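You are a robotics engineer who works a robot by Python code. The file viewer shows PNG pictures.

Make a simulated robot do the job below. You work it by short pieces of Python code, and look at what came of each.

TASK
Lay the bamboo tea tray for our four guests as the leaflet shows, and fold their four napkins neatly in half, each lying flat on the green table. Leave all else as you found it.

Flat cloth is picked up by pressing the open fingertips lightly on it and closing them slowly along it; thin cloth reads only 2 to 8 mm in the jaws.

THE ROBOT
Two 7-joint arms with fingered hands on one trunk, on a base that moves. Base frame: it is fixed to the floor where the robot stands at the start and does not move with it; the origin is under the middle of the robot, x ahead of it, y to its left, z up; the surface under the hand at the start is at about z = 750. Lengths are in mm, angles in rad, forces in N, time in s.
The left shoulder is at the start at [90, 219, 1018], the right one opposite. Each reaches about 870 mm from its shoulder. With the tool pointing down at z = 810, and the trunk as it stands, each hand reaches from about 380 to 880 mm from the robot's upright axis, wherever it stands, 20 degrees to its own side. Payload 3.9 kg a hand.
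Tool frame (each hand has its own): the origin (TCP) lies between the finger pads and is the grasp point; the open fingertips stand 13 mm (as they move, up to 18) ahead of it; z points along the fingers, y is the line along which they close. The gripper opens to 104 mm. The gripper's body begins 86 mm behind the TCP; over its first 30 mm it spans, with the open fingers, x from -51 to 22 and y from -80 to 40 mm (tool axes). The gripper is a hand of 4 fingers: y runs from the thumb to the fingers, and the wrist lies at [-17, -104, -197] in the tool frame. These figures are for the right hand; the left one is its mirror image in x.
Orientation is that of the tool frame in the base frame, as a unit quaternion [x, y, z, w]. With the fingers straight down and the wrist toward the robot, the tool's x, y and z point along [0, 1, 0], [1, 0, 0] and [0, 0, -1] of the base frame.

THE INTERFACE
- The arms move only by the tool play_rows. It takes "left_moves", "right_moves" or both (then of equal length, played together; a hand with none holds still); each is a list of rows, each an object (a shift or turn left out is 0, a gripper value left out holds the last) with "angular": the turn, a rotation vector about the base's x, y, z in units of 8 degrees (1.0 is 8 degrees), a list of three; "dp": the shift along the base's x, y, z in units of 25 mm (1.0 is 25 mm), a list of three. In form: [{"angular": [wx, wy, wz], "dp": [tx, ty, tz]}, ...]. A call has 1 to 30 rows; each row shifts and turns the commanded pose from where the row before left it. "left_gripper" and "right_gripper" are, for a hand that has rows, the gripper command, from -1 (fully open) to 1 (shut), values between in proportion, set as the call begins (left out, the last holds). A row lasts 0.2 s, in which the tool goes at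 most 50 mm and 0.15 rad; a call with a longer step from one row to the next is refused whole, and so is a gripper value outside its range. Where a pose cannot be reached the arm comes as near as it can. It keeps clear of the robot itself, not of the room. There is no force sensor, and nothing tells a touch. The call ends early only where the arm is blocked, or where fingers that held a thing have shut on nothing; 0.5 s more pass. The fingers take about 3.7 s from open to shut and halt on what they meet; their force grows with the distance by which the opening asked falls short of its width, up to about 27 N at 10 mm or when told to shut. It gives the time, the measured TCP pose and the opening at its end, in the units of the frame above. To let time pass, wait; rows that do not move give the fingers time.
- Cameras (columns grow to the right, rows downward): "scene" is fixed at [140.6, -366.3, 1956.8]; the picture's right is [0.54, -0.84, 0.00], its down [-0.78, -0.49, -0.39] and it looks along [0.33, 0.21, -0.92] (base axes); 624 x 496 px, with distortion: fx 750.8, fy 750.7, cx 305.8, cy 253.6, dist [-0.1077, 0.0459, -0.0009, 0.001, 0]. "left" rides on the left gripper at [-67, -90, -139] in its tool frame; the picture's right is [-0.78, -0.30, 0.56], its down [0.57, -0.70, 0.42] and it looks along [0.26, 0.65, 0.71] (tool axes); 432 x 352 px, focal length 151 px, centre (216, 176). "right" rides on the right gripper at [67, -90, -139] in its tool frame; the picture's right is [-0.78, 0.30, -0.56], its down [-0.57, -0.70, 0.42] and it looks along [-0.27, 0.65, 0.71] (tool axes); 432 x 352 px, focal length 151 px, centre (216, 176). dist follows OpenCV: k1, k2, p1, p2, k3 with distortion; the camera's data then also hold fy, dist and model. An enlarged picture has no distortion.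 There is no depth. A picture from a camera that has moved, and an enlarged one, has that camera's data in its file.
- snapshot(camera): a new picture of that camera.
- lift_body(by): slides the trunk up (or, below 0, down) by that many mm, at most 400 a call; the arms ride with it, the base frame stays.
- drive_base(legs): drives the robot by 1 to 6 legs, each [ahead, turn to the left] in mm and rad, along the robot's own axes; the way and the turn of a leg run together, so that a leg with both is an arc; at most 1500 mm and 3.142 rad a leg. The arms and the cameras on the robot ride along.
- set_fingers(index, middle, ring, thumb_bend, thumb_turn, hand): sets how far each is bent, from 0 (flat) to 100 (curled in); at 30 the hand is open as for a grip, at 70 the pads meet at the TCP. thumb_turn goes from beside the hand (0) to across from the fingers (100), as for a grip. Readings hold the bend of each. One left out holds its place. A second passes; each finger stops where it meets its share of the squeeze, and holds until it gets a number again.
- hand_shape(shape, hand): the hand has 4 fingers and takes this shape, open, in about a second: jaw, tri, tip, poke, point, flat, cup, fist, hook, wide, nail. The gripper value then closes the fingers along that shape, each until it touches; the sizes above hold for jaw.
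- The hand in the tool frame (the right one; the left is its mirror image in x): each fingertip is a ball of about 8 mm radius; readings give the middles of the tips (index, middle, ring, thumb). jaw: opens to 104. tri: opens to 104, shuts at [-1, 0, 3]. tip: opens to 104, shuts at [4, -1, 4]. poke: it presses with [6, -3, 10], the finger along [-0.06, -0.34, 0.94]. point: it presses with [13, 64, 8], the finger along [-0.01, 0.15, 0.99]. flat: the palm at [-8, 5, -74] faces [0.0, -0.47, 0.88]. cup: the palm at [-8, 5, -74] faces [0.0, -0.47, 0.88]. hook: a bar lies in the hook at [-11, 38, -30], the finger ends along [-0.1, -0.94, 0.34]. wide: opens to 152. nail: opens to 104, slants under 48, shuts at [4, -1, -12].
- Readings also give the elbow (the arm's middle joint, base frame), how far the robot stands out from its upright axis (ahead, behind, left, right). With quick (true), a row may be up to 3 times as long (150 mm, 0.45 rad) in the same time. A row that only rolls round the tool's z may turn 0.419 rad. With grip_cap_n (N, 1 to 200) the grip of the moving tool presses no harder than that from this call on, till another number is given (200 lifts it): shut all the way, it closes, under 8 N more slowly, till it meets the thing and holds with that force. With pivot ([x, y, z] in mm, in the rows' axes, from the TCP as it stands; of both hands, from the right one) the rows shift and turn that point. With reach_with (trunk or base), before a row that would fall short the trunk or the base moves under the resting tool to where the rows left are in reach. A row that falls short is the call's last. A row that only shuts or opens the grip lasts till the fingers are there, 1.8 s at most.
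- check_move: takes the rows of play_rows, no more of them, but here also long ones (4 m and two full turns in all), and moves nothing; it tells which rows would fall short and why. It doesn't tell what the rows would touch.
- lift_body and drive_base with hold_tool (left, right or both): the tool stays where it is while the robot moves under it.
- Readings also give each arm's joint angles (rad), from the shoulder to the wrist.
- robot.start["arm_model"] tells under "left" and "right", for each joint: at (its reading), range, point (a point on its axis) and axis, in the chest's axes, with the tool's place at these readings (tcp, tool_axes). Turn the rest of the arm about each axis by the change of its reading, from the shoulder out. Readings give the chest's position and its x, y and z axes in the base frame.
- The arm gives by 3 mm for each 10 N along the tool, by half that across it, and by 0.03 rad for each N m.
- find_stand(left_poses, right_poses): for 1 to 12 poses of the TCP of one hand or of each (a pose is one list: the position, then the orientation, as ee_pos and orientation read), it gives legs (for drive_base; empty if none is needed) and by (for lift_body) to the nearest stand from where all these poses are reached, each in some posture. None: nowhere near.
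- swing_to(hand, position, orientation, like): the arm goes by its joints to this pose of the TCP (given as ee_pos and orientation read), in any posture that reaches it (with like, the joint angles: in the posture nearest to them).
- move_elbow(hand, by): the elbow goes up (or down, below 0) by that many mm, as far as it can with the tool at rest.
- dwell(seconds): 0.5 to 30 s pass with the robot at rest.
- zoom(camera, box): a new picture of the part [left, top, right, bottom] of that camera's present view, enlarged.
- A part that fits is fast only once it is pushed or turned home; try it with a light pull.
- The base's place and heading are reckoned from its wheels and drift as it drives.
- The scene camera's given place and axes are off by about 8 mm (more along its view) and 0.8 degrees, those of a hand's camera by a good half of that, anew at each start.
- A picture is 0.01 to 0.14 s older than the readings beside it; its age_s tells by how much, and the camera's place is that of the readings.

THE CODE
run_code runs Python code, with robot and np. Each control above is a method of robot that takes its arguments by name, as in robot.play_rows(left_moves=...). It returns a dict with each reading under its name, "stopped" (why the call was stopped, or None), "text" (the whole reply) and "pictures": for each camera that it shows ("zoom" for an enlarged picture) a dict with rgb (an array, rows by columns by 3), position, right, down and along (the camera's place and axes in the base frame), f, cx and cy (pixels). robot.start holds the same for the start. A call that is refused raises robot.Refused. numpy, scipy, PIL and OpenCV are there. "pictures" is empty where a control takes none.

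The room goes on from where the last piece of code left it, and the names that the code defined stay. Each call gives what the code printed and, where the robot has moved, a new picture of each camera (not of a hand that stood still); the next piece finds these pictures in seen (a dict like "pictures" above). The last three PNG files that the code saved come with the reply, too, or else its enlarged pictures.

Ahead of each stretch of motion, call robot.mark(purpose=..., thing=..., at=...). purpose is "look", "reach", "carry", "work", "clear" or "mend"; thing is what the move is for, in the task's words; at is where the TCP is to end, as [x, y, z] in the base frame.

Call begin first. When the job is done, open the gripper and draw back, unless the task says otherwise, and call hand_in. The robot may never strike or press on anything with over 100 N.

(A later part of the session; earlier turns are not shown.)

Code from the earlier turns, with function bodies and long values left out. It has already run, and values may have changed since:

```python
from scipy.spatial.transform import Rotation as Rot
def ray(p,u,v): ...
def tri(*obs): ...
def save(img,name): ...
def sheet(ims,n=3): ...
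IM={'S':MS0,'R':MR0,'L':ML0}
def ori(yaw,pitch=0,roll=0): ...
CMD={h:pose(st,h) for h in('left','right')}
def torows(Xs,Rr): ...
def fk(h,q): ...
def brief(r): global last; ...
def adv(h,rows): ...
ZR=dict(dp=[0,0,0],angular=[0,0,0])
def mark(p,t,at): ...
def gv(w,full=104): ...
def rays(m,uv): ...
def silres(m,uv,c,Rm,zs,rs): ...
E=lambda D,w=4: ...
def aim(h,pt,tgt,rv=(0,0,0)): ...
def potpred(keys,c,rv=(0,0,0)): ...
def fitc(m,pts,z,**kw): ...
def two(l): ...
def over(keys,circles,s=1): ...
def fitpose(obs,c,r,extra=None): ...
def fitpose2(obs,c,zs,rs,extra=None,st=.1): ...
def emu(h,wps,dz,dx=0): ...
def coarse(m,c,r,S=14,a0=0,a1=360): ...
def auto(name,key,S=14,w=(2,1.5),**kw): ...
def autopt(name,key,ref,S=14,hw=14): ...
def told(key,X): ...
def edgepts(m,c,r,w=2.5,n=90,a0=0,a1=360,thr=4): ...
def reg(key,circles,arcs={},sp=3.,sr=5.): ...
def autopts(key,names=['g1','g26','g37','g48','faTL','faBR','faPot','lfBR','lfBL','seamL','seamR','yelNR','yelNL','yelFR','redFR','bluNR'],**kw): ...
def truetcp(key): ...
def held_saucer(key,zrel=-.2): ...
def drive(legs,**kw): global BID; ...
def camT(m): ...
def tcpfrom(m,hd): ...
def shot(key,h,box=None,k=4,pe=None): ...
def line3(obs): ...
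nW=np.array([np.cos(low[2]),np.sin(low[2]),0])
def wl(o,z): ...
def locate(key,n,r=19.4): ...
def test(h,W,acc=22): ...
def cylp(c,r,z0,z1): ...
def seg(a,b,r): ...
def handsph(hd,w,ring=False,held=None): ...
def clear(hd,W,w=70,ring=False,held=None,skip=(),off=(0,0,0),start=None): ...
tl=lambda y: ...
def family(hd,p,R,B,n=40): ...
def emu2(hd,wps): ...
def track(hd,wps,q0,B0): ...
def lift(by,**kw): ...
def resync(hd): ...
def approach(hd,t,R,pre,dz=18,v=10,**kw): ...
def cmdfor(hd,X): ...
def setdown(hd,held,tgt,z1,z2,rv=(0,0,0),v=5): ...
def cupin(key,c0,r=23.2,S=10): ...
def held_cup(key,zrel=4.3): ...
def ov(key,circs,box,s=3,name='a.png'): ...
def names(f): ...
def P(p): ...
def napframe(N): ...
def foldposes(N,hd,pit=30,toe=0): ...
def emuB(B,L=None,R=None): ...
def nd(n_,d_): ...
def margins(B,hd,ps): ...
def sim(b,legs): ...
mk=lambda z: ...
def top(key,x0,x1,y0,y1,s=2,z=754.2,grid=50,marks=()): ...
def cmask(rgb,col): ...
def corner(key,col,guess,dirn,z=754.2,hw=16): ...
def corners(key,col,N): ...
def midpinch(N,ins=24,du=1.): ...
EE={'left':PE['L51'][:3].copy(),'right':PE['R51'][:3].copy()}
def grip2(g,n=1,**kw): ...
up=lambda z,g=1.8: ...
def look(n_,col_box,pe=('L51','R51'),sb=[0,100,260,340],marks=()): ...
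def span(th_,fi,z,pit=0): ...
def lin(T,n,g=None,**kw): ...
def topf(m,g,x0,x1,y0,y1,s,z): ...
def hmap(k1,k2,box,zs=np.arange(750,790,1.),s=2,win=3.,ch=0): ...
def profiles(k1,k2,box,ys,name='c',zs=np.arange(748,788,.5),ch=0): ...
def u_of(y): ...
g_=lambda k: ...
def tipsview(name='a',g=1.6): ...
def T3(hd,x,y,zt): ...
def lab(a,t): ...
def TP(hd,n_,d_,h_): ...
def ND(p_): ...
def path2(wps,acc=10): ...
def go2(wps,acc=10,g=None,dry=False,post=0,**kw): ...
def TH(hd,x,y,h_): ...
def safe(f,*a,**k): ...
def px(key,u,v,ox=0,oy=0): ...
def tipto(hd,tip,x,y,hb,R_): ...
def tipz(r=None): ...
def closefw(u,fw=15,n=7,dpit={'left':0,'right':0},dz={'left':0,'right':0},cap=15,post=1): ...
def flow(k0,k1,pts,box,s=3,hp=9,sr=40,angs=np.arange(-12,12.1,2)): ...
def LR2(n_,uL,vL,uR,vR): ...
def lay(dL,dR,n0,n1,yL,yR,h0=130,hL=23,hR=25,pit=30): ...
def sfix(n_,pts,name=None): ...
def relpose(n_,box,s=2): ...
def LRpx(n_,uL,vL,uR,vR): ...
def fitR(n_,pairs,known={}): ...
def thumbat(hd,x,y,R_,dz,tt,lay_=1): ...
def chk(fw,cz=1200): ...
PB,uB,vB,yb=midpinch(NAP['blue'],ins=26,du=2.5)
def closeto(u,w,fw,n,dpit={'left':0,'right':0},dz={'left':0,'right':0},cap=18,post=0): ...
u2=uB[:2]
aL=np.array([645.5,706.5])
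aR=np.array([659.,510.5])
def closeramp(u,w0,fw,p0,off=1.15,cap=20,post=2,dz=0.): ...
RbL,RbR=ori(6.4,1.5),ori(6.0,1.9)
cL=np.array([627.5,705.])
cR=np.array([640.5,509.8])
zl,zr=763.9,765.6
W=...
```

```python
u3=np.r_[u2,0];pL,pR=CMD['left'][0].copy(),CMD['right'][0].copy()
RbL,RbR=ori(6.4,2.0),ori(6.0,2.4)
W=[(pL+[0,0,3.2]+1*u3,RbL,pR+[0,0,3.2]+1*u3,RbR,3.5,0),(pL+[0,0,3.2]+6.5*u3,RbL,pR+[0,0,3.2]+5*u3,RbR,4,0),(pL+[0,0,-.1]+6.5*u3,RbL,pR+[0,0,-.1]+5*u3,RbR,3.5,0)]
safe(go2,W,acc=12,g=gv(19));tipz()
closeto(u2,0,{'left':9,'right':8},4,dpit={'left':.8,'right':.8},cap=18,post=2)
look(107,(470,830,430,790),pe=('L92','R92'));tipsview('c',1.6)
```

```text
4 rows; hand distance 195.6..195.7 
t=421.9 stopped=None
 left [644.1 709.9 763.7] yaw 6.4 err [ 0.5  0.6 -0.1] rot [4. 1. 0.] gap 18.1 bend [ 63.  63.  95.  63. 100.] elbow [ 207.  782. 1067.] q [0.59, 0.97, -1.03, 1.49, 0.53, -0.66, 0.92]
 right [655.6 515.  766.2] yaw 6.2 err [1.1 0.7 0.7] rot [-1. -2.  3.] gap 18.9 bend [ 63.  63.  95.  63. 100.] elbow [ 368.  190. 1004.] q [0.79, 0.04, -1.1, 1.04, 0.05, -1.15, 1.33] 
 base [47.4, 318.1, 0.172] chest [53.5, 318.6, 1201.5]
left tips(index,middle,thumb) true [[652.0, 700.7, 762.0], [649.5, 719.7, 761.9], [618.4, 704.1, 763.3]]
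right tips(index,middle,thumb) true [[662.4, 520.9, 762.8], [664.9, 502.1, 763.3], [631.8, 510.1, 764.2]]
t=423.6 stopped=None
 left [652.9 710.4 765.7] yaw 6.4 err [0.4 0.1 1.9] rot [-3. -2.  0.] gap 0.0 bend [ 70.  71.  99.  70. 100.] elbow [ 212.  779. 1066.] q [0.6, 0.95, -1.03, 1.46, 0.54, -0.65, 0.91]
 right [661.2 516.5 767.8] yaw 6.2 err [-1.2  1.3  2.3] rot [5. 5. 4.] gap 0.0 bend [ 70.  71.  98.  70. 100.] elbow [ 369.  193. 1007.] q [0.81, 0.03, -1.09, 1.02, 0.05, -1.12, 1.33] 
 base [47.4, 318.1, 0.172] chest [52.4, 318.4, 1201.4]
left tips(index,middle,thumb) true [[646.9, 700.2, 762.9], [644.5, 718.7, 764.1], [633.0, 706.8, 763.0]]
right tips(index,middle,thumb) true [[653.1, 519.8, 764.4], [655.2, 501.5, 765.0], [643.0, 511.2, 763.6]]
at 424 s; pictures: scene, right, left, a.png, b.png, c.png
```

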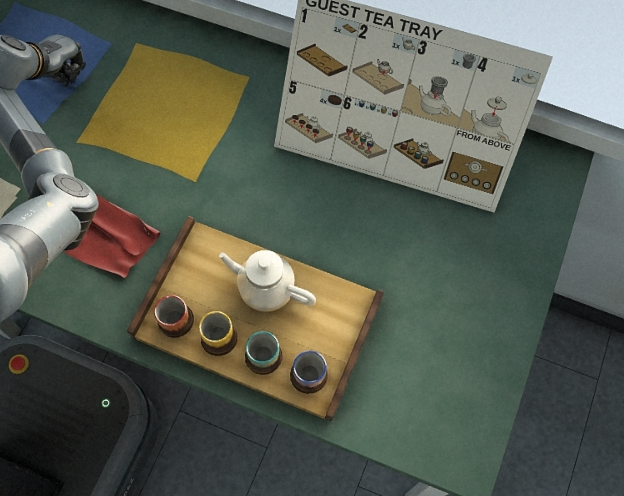

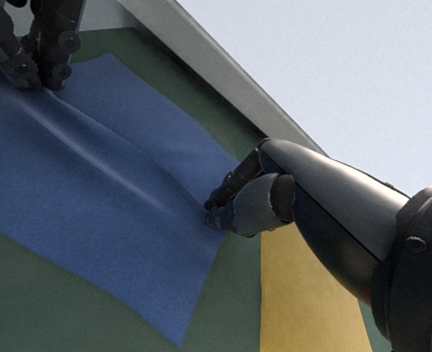

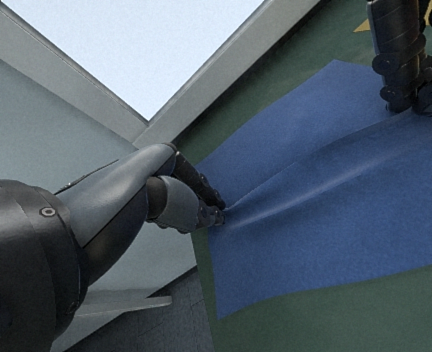

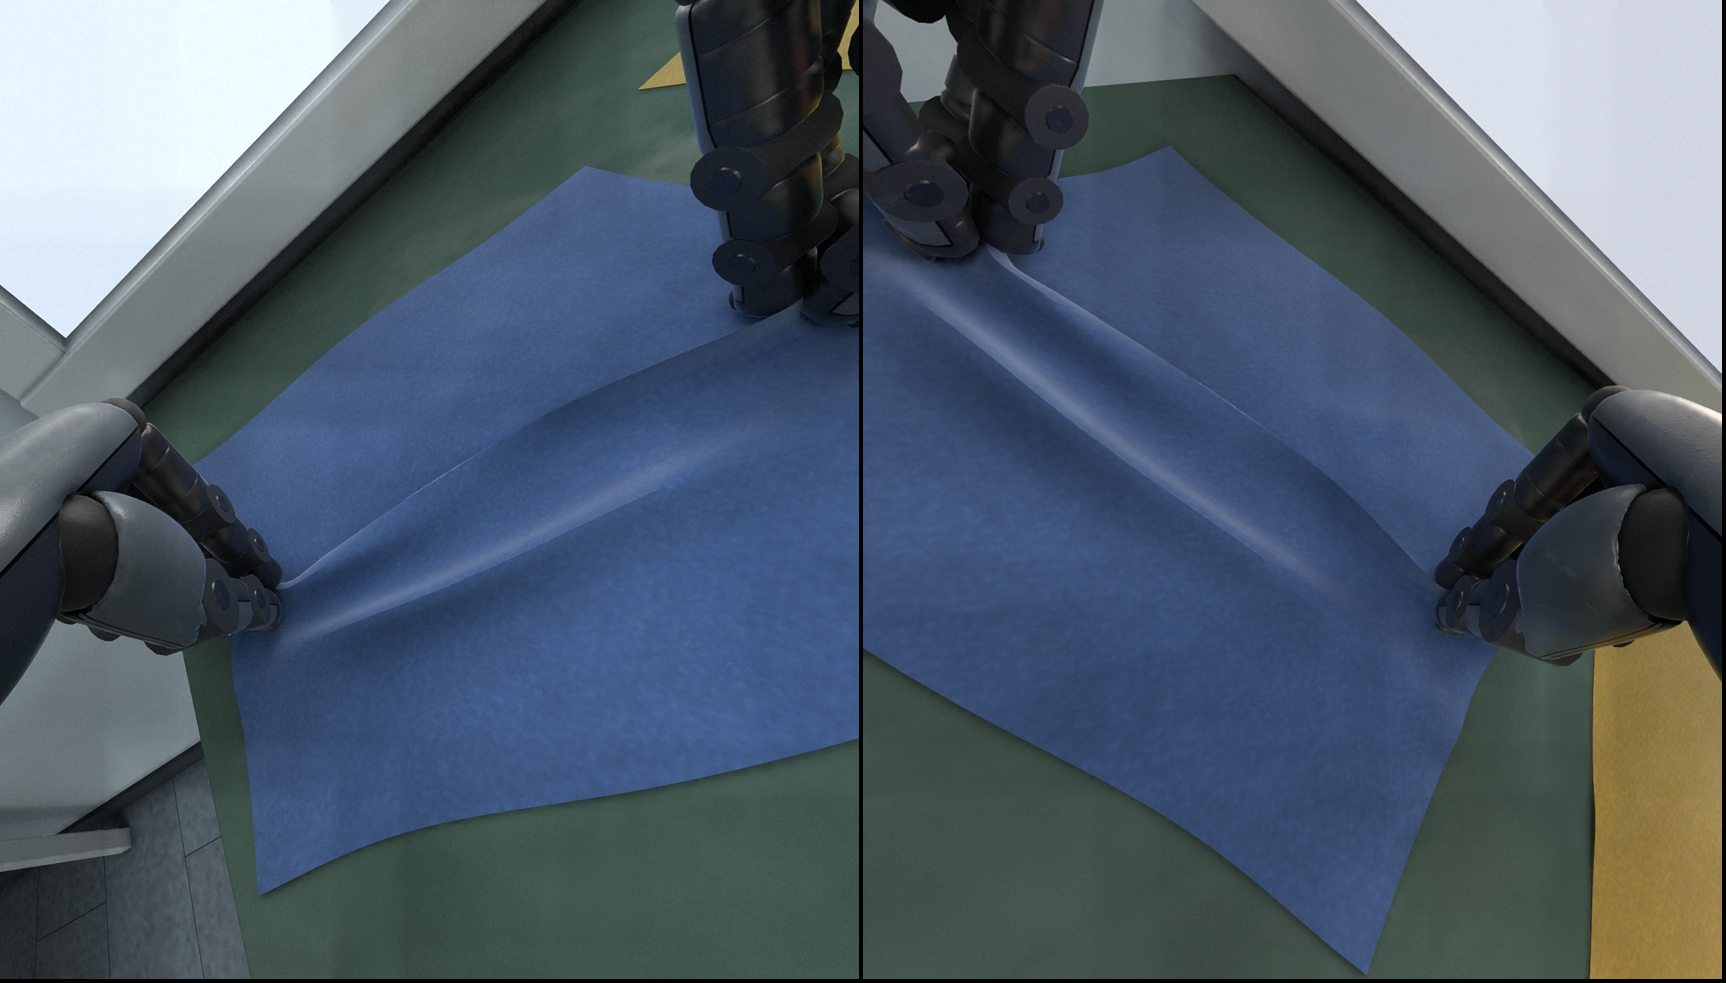

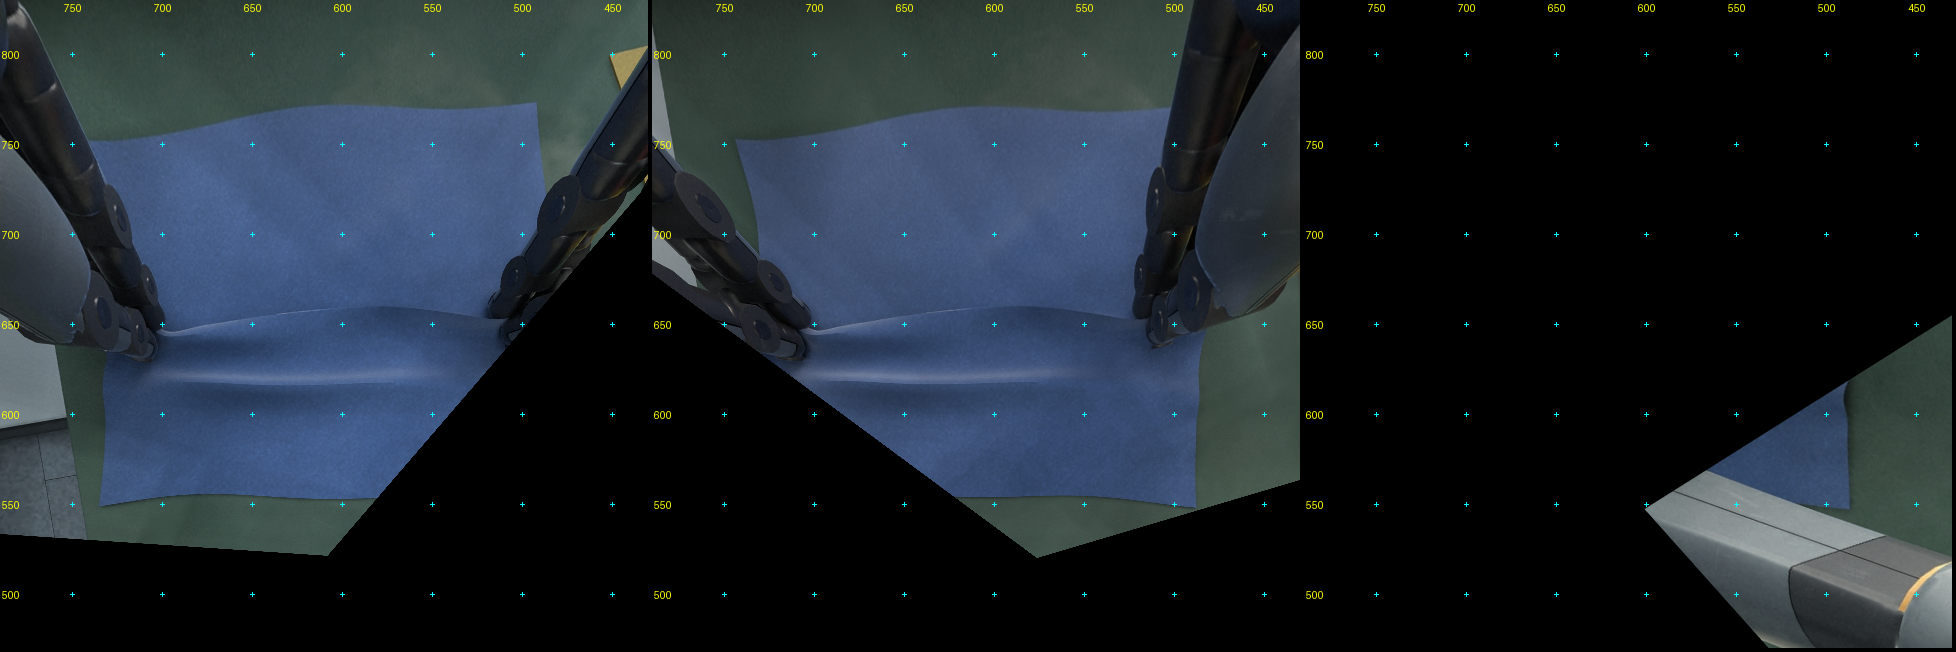

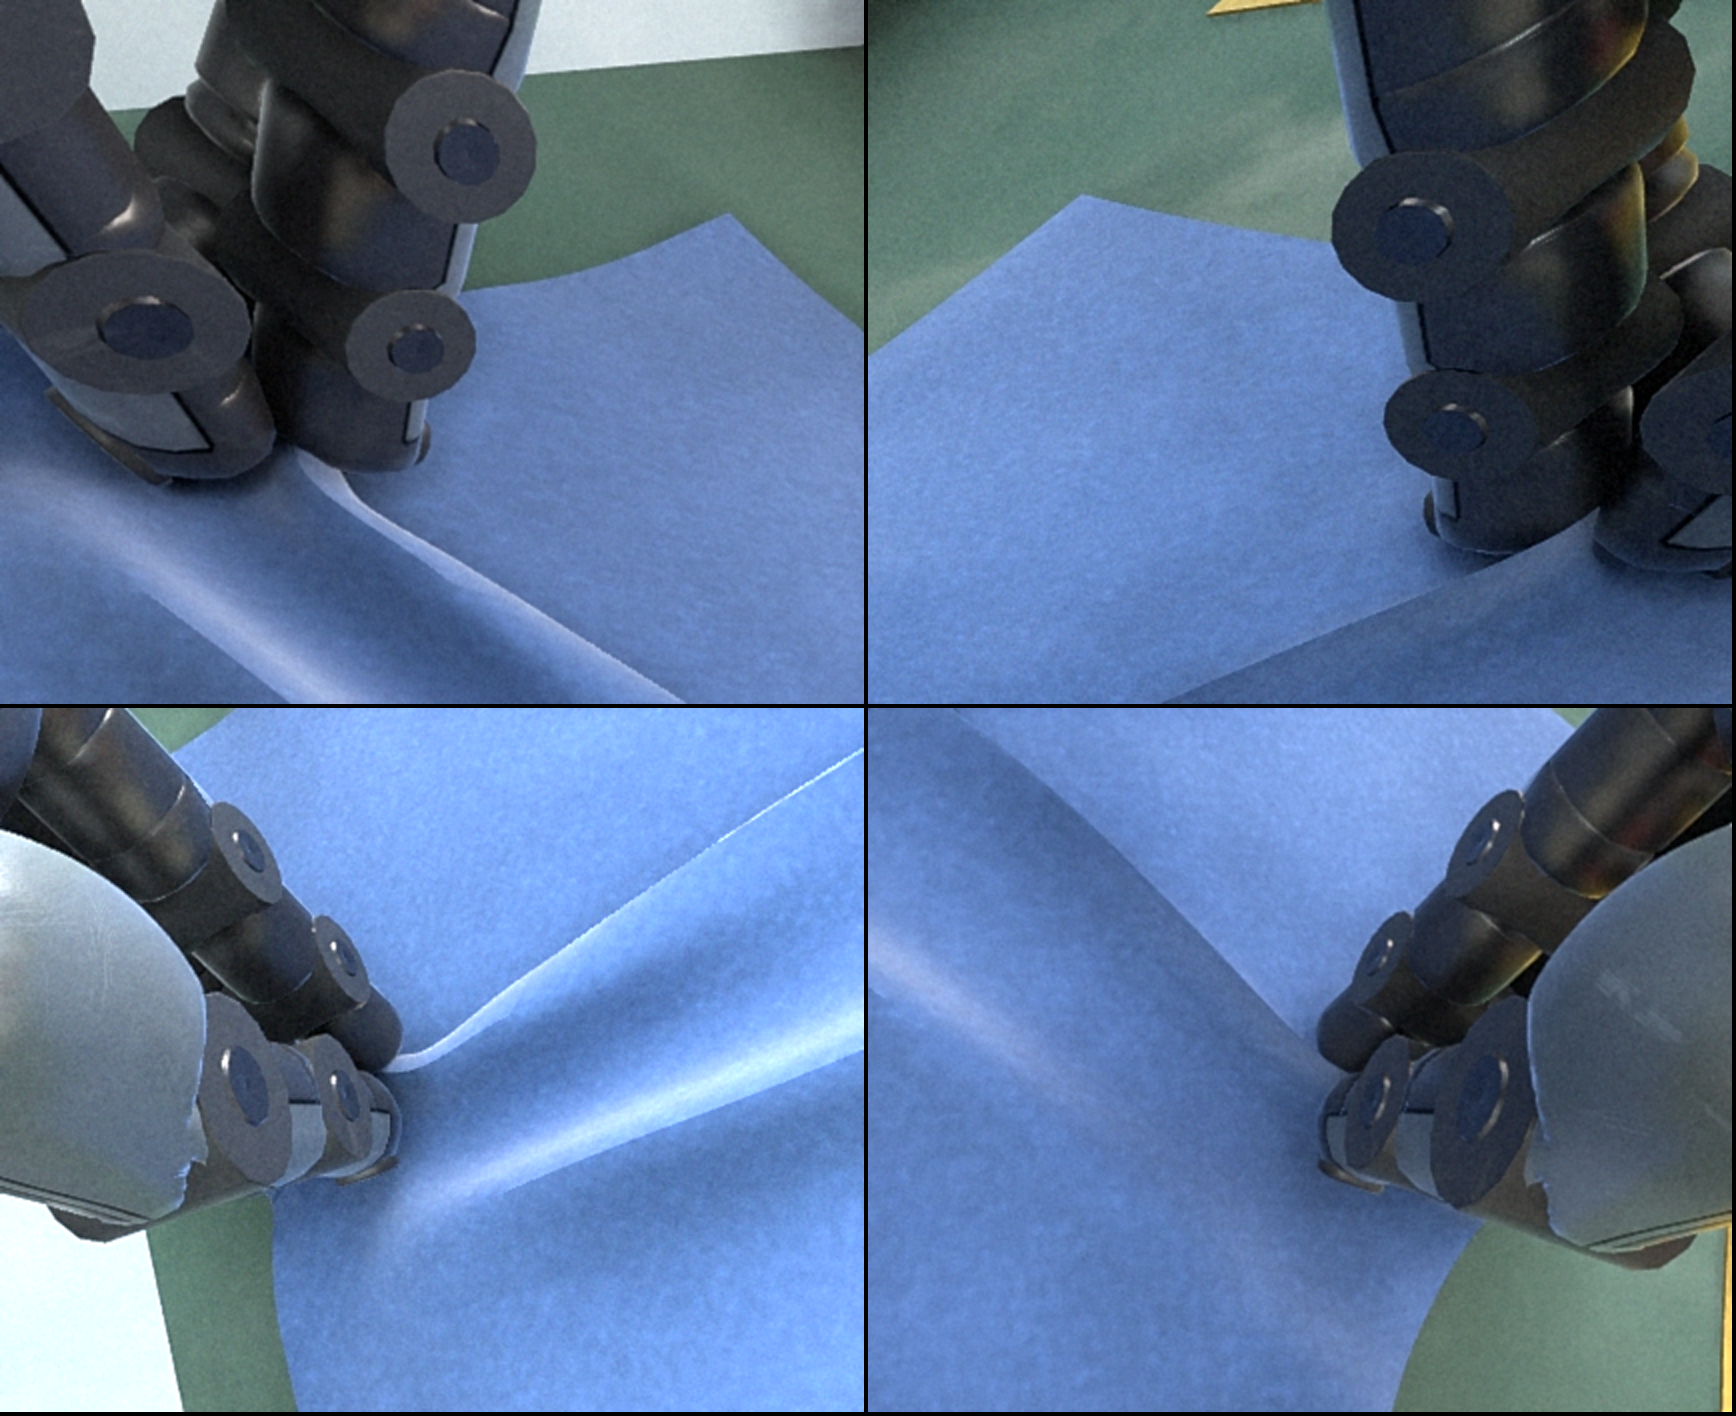

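```python
mark('work','blue napkin',(CMD['left'][0]+[0,0,22]).tolist())
safe(lin,{h:(CMD[h][0]+[0,0,24],None) for h in('left','right')},4)
tipsview('c')
look(108,(500,830,440,800),pe=('L92','R92'))
```

```text
t=425.2 stopped=None
 left [652.4 710.8 786.7] yaw 6.4 err [-0.1  0.5 -1.1] rot [0. 1. 0.] gap 0.0 bend [ 71.  71. 100.  70. 100.] elbow [ 209.  786. 1076.] q [0.61, 0.99, -1.01, 1.53, 0.57, -0.69, 0.91]
 right [662.6 516.1 789.6] yaw 6.2 err [0.2 0.9 0.1] rot [4. 4. 4.] gap 0.0 bend [ 70.  72. 100.  70. 100.] elbow [ 373.  188. 1008.] q [0.81, 0.05, -1.06, 1.09, 0.06, -1.18, 1.3] 
 base [47.4, 318.1, 0.172] chest [53.7, 318.5, 1201.4]
left [[-6.5, -0.8, 3.3], [11.7, 2.3, 3.4], [30.6, -4.4, -63.9], [1.2, -10.4, 3.9]]
right [[7.0, 3.5, 4.4], [-11.4, 1.6, 3.3], [-30.2, -5.8, -64.3], [-1.6, -9.7, 4.6]]
at 434 s; pictures: scene, right, left, c.png, a.png, b.png
```

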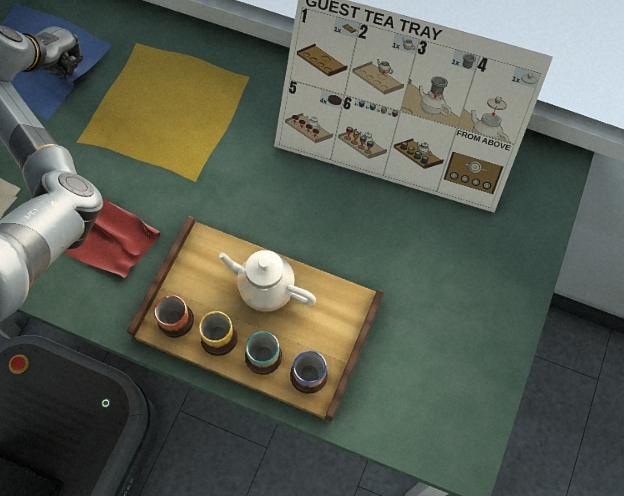

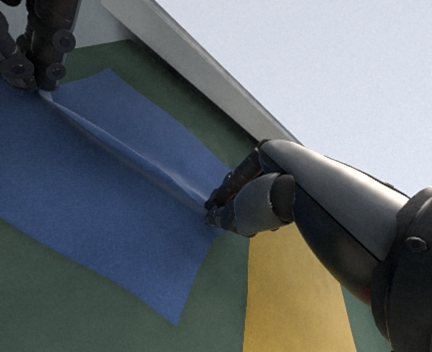

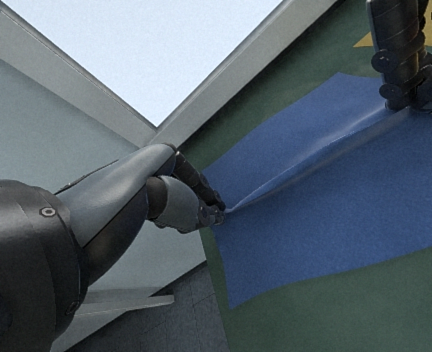

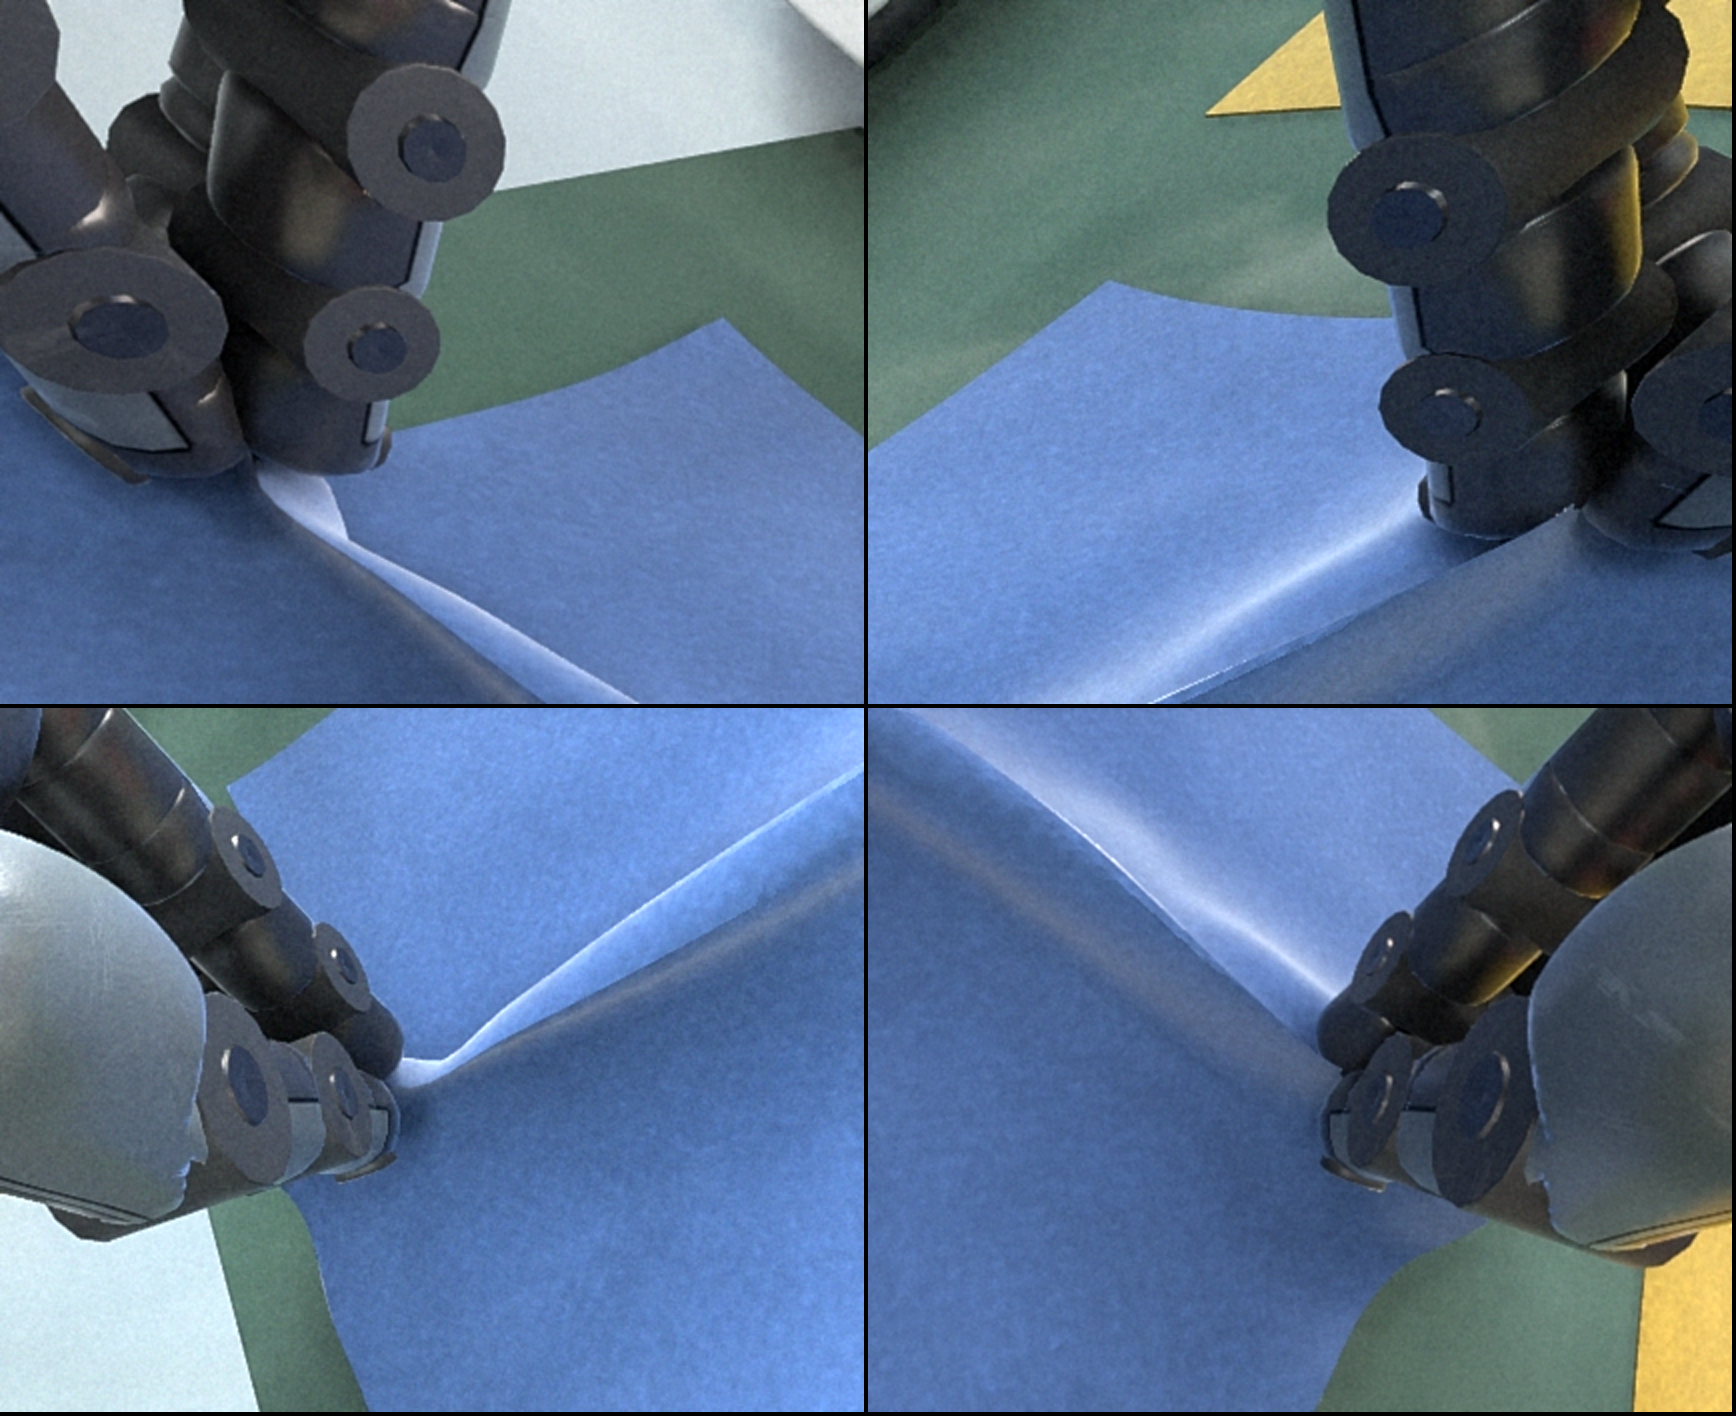

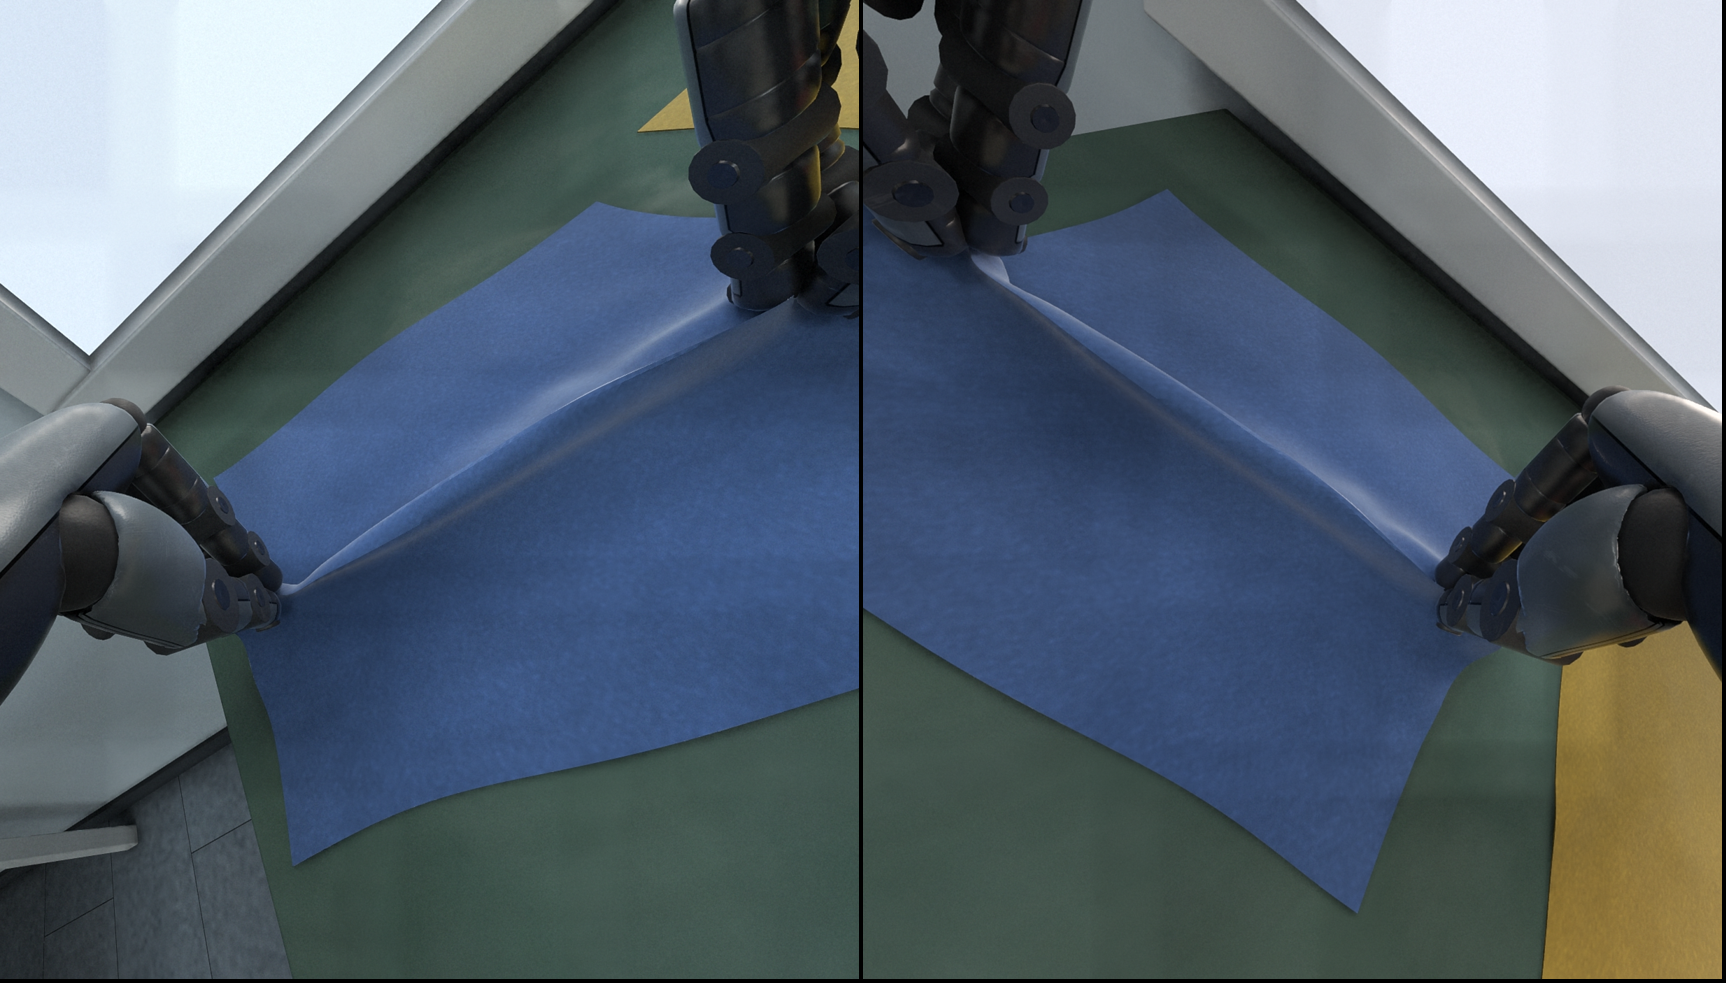

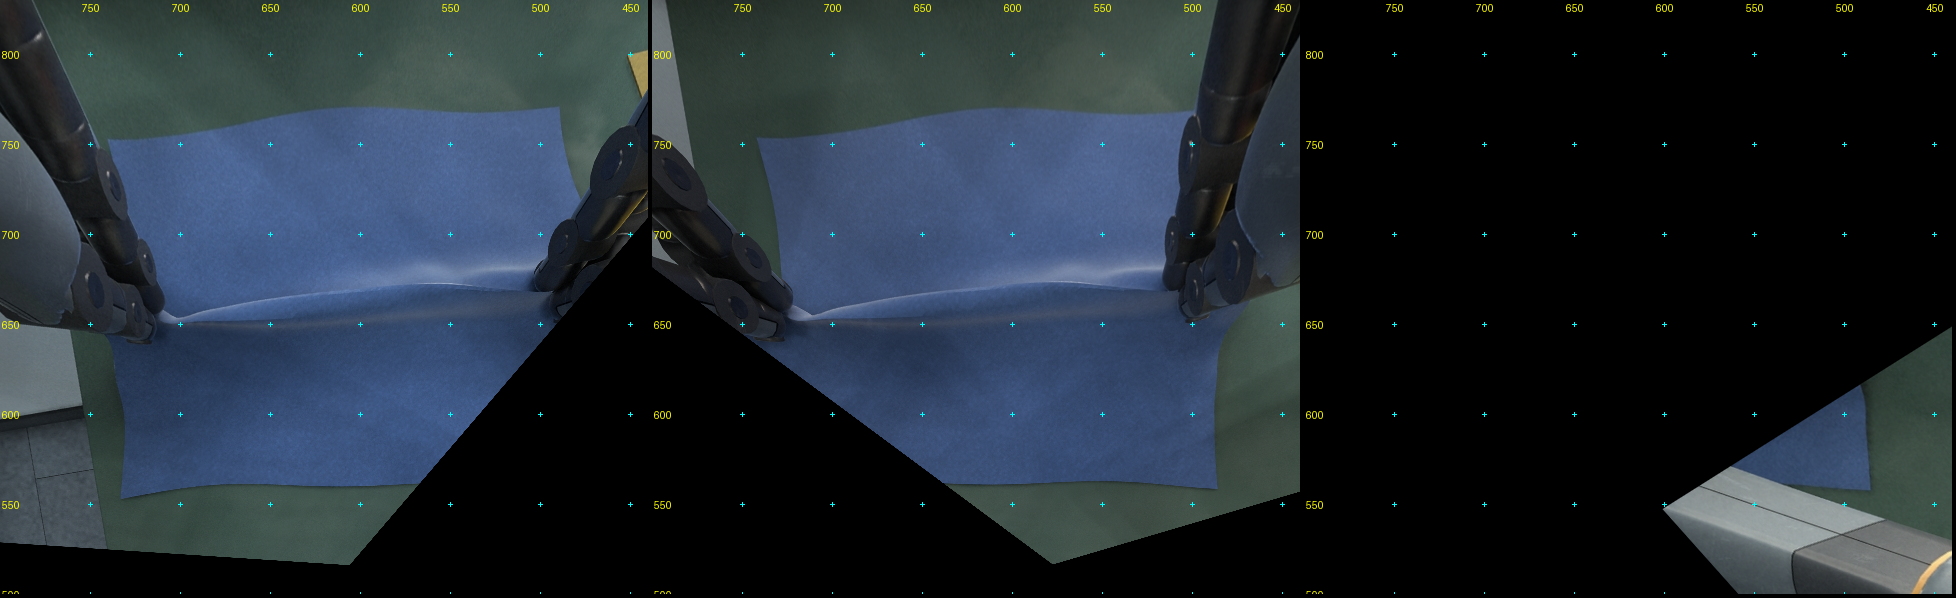

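```python
for h in('left','right'): print(h,ND(CMD[h][0]+EE[h]))
nL,dL=ND(CMD['left'][0]+EE['left']);nR,dR=ND(CMD['right'][0]+EE['right'])
print(np.degrees(np.arctan2(nW[1],nW[0])))
w=[(TP('left',nL-8,dL-2,90),ori(6.4,2),TP('right',nR-8,dR-2,90),ori(6.2,2),14,15),
   (TP('left',nL-45,dL-6,165),ori(6.4,0),TP('right',nR-42,dR-6,165),ori(6.2,0),14,0)]
go2(w,dry=True)
mark('work','blue napkin',w[-1][0].tolist())
safe(go2,w)
look(109,(500,830,440,800),pe=('L92','R92'))
```

```text
left [753.  588.1]
right [730.3 393.6]
9.717091131255994
11 rows; hand distance 195.4..195.8 
11 rows; hand distance 195.4..195.8 
t=438.9 stopped=None
 left [609.5 697.1 917. ] yaw 6.2 err [ 0.3  0.3 -0.5] rot [-1. -1. -4.] gap 0.0 bend [ 71.  71. 100.  70. 100.] elbow [ 177.  826. 1153.] q [0.68, 1.3, -0.92, 1.95, 0.82, -0.93, 0.92]
 right [622.4 502.4 918.6] yaw 6.2 err [ 0.4  0.2 -0.1] rot [ 0. -3. -1.] gap 0.0 bend [ 70.  72. 100.  70. 100.] elbow [ 408.  152. 1038.] q [0.91, 0.22, -1.02, 1.56, 0.27, -1.58, 1.29] 
 base [47.4, 318.1, 0.172] chest [53.7, 318.6, 1201.1]
at 444 s; pictures: scene, right, left, a.png, b.png
```

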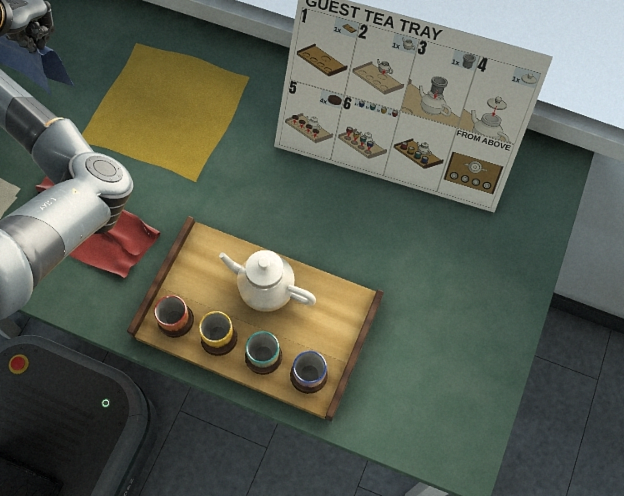

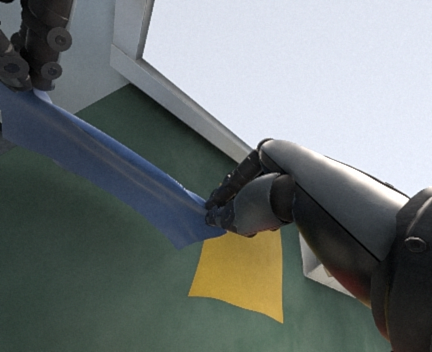

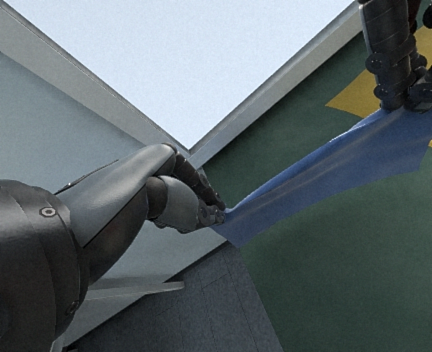

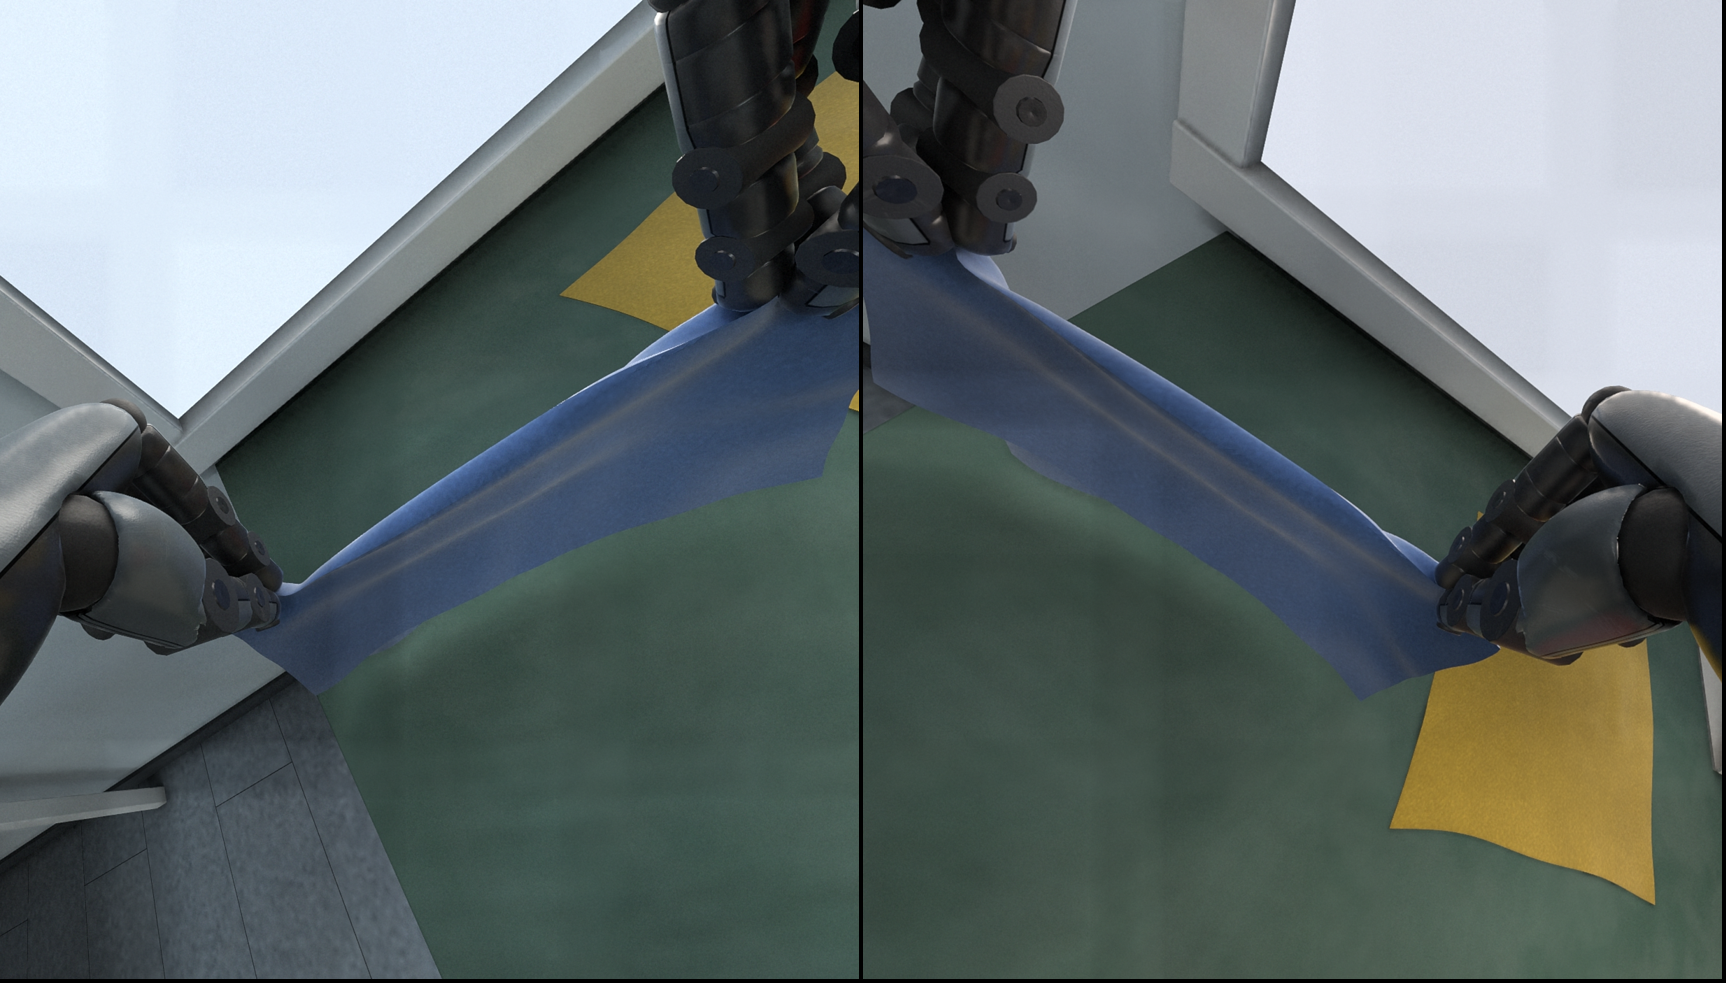

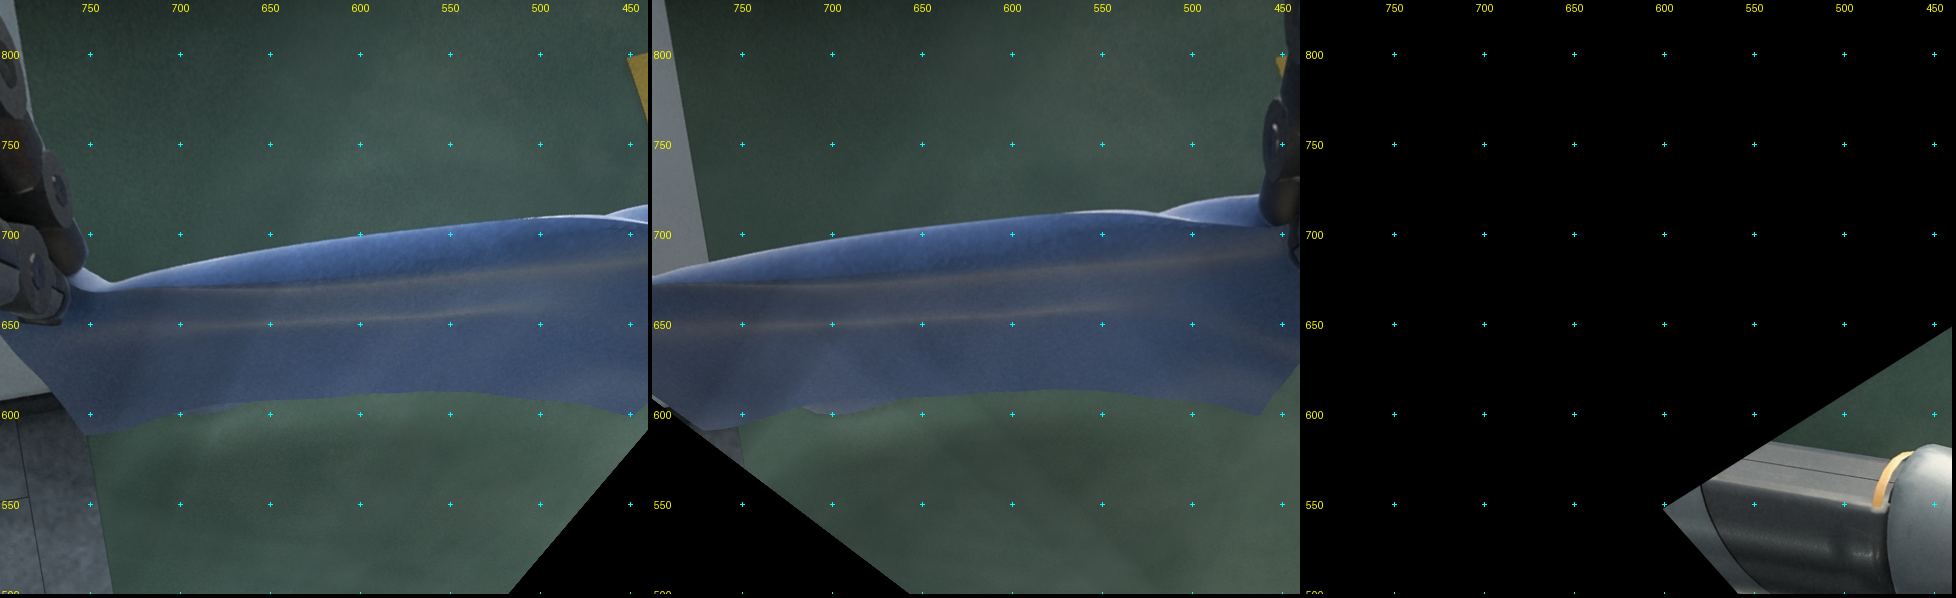

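```python
z=P(robot.zoom(camera='scene',box=[0,10,110,110]));save(up(z,2.2),'c')
print(z['rgb'].shape)
```

```text
(497, 624, 3)
at 444 s; pictures: c.png
```

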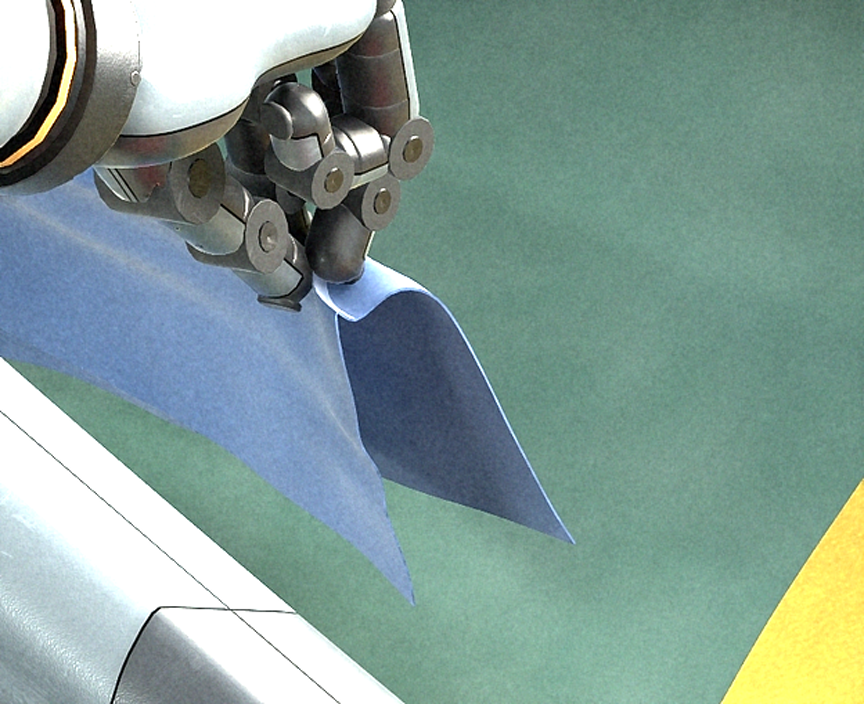

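```python
NRc=tri((IM['L109'],1673,679),(IM['R109'],713,997),(z,297.6,426.4));print(NRc,ND(NRc[0]))
NLc=tri((IM['L109'],953,990),(IM['R109'],13,547));print(NLc,ND(NLc[0]))
o,d=ray(z,574/864*624,543/704*497)
for zz in(780,790,800,810,820):
    p=o+d*(zz-o[2])/d[2];print(zz,p.round(0),ND(p).round(0))
print(CMD['right'][0]+EE['right'],ND(CMD['right'][0]+EE['right']))
zs=[P(robot.zoom(camera='right',box=[0,90,150,212])),P(robot.zoom(camera='left',box=[200,180,330,286]))]
save(sheet([up(q,2.2) for q in zs],2),'c')
```

```text
(array([587.8, 482.1, 794.1]), [5.1, 6.3, 10.9]) [660.7 376. ]
(array([574.5, 715.9, 843. ]), [0.4, 0.4]) [687.1 608.7]
780 [623. 466. 780.] [692. 354.]
790 [618. 459. 790.] [687. 348.]
800 [614. 452. 800.] [682. 341.]
810 [610. 444. 810.] [677. 335.]
820 [606. 437. 820.] [671. 329.]
[613.  498.3 919.2] [688.3 387.6]
at 444 s; pictures: c.png
```

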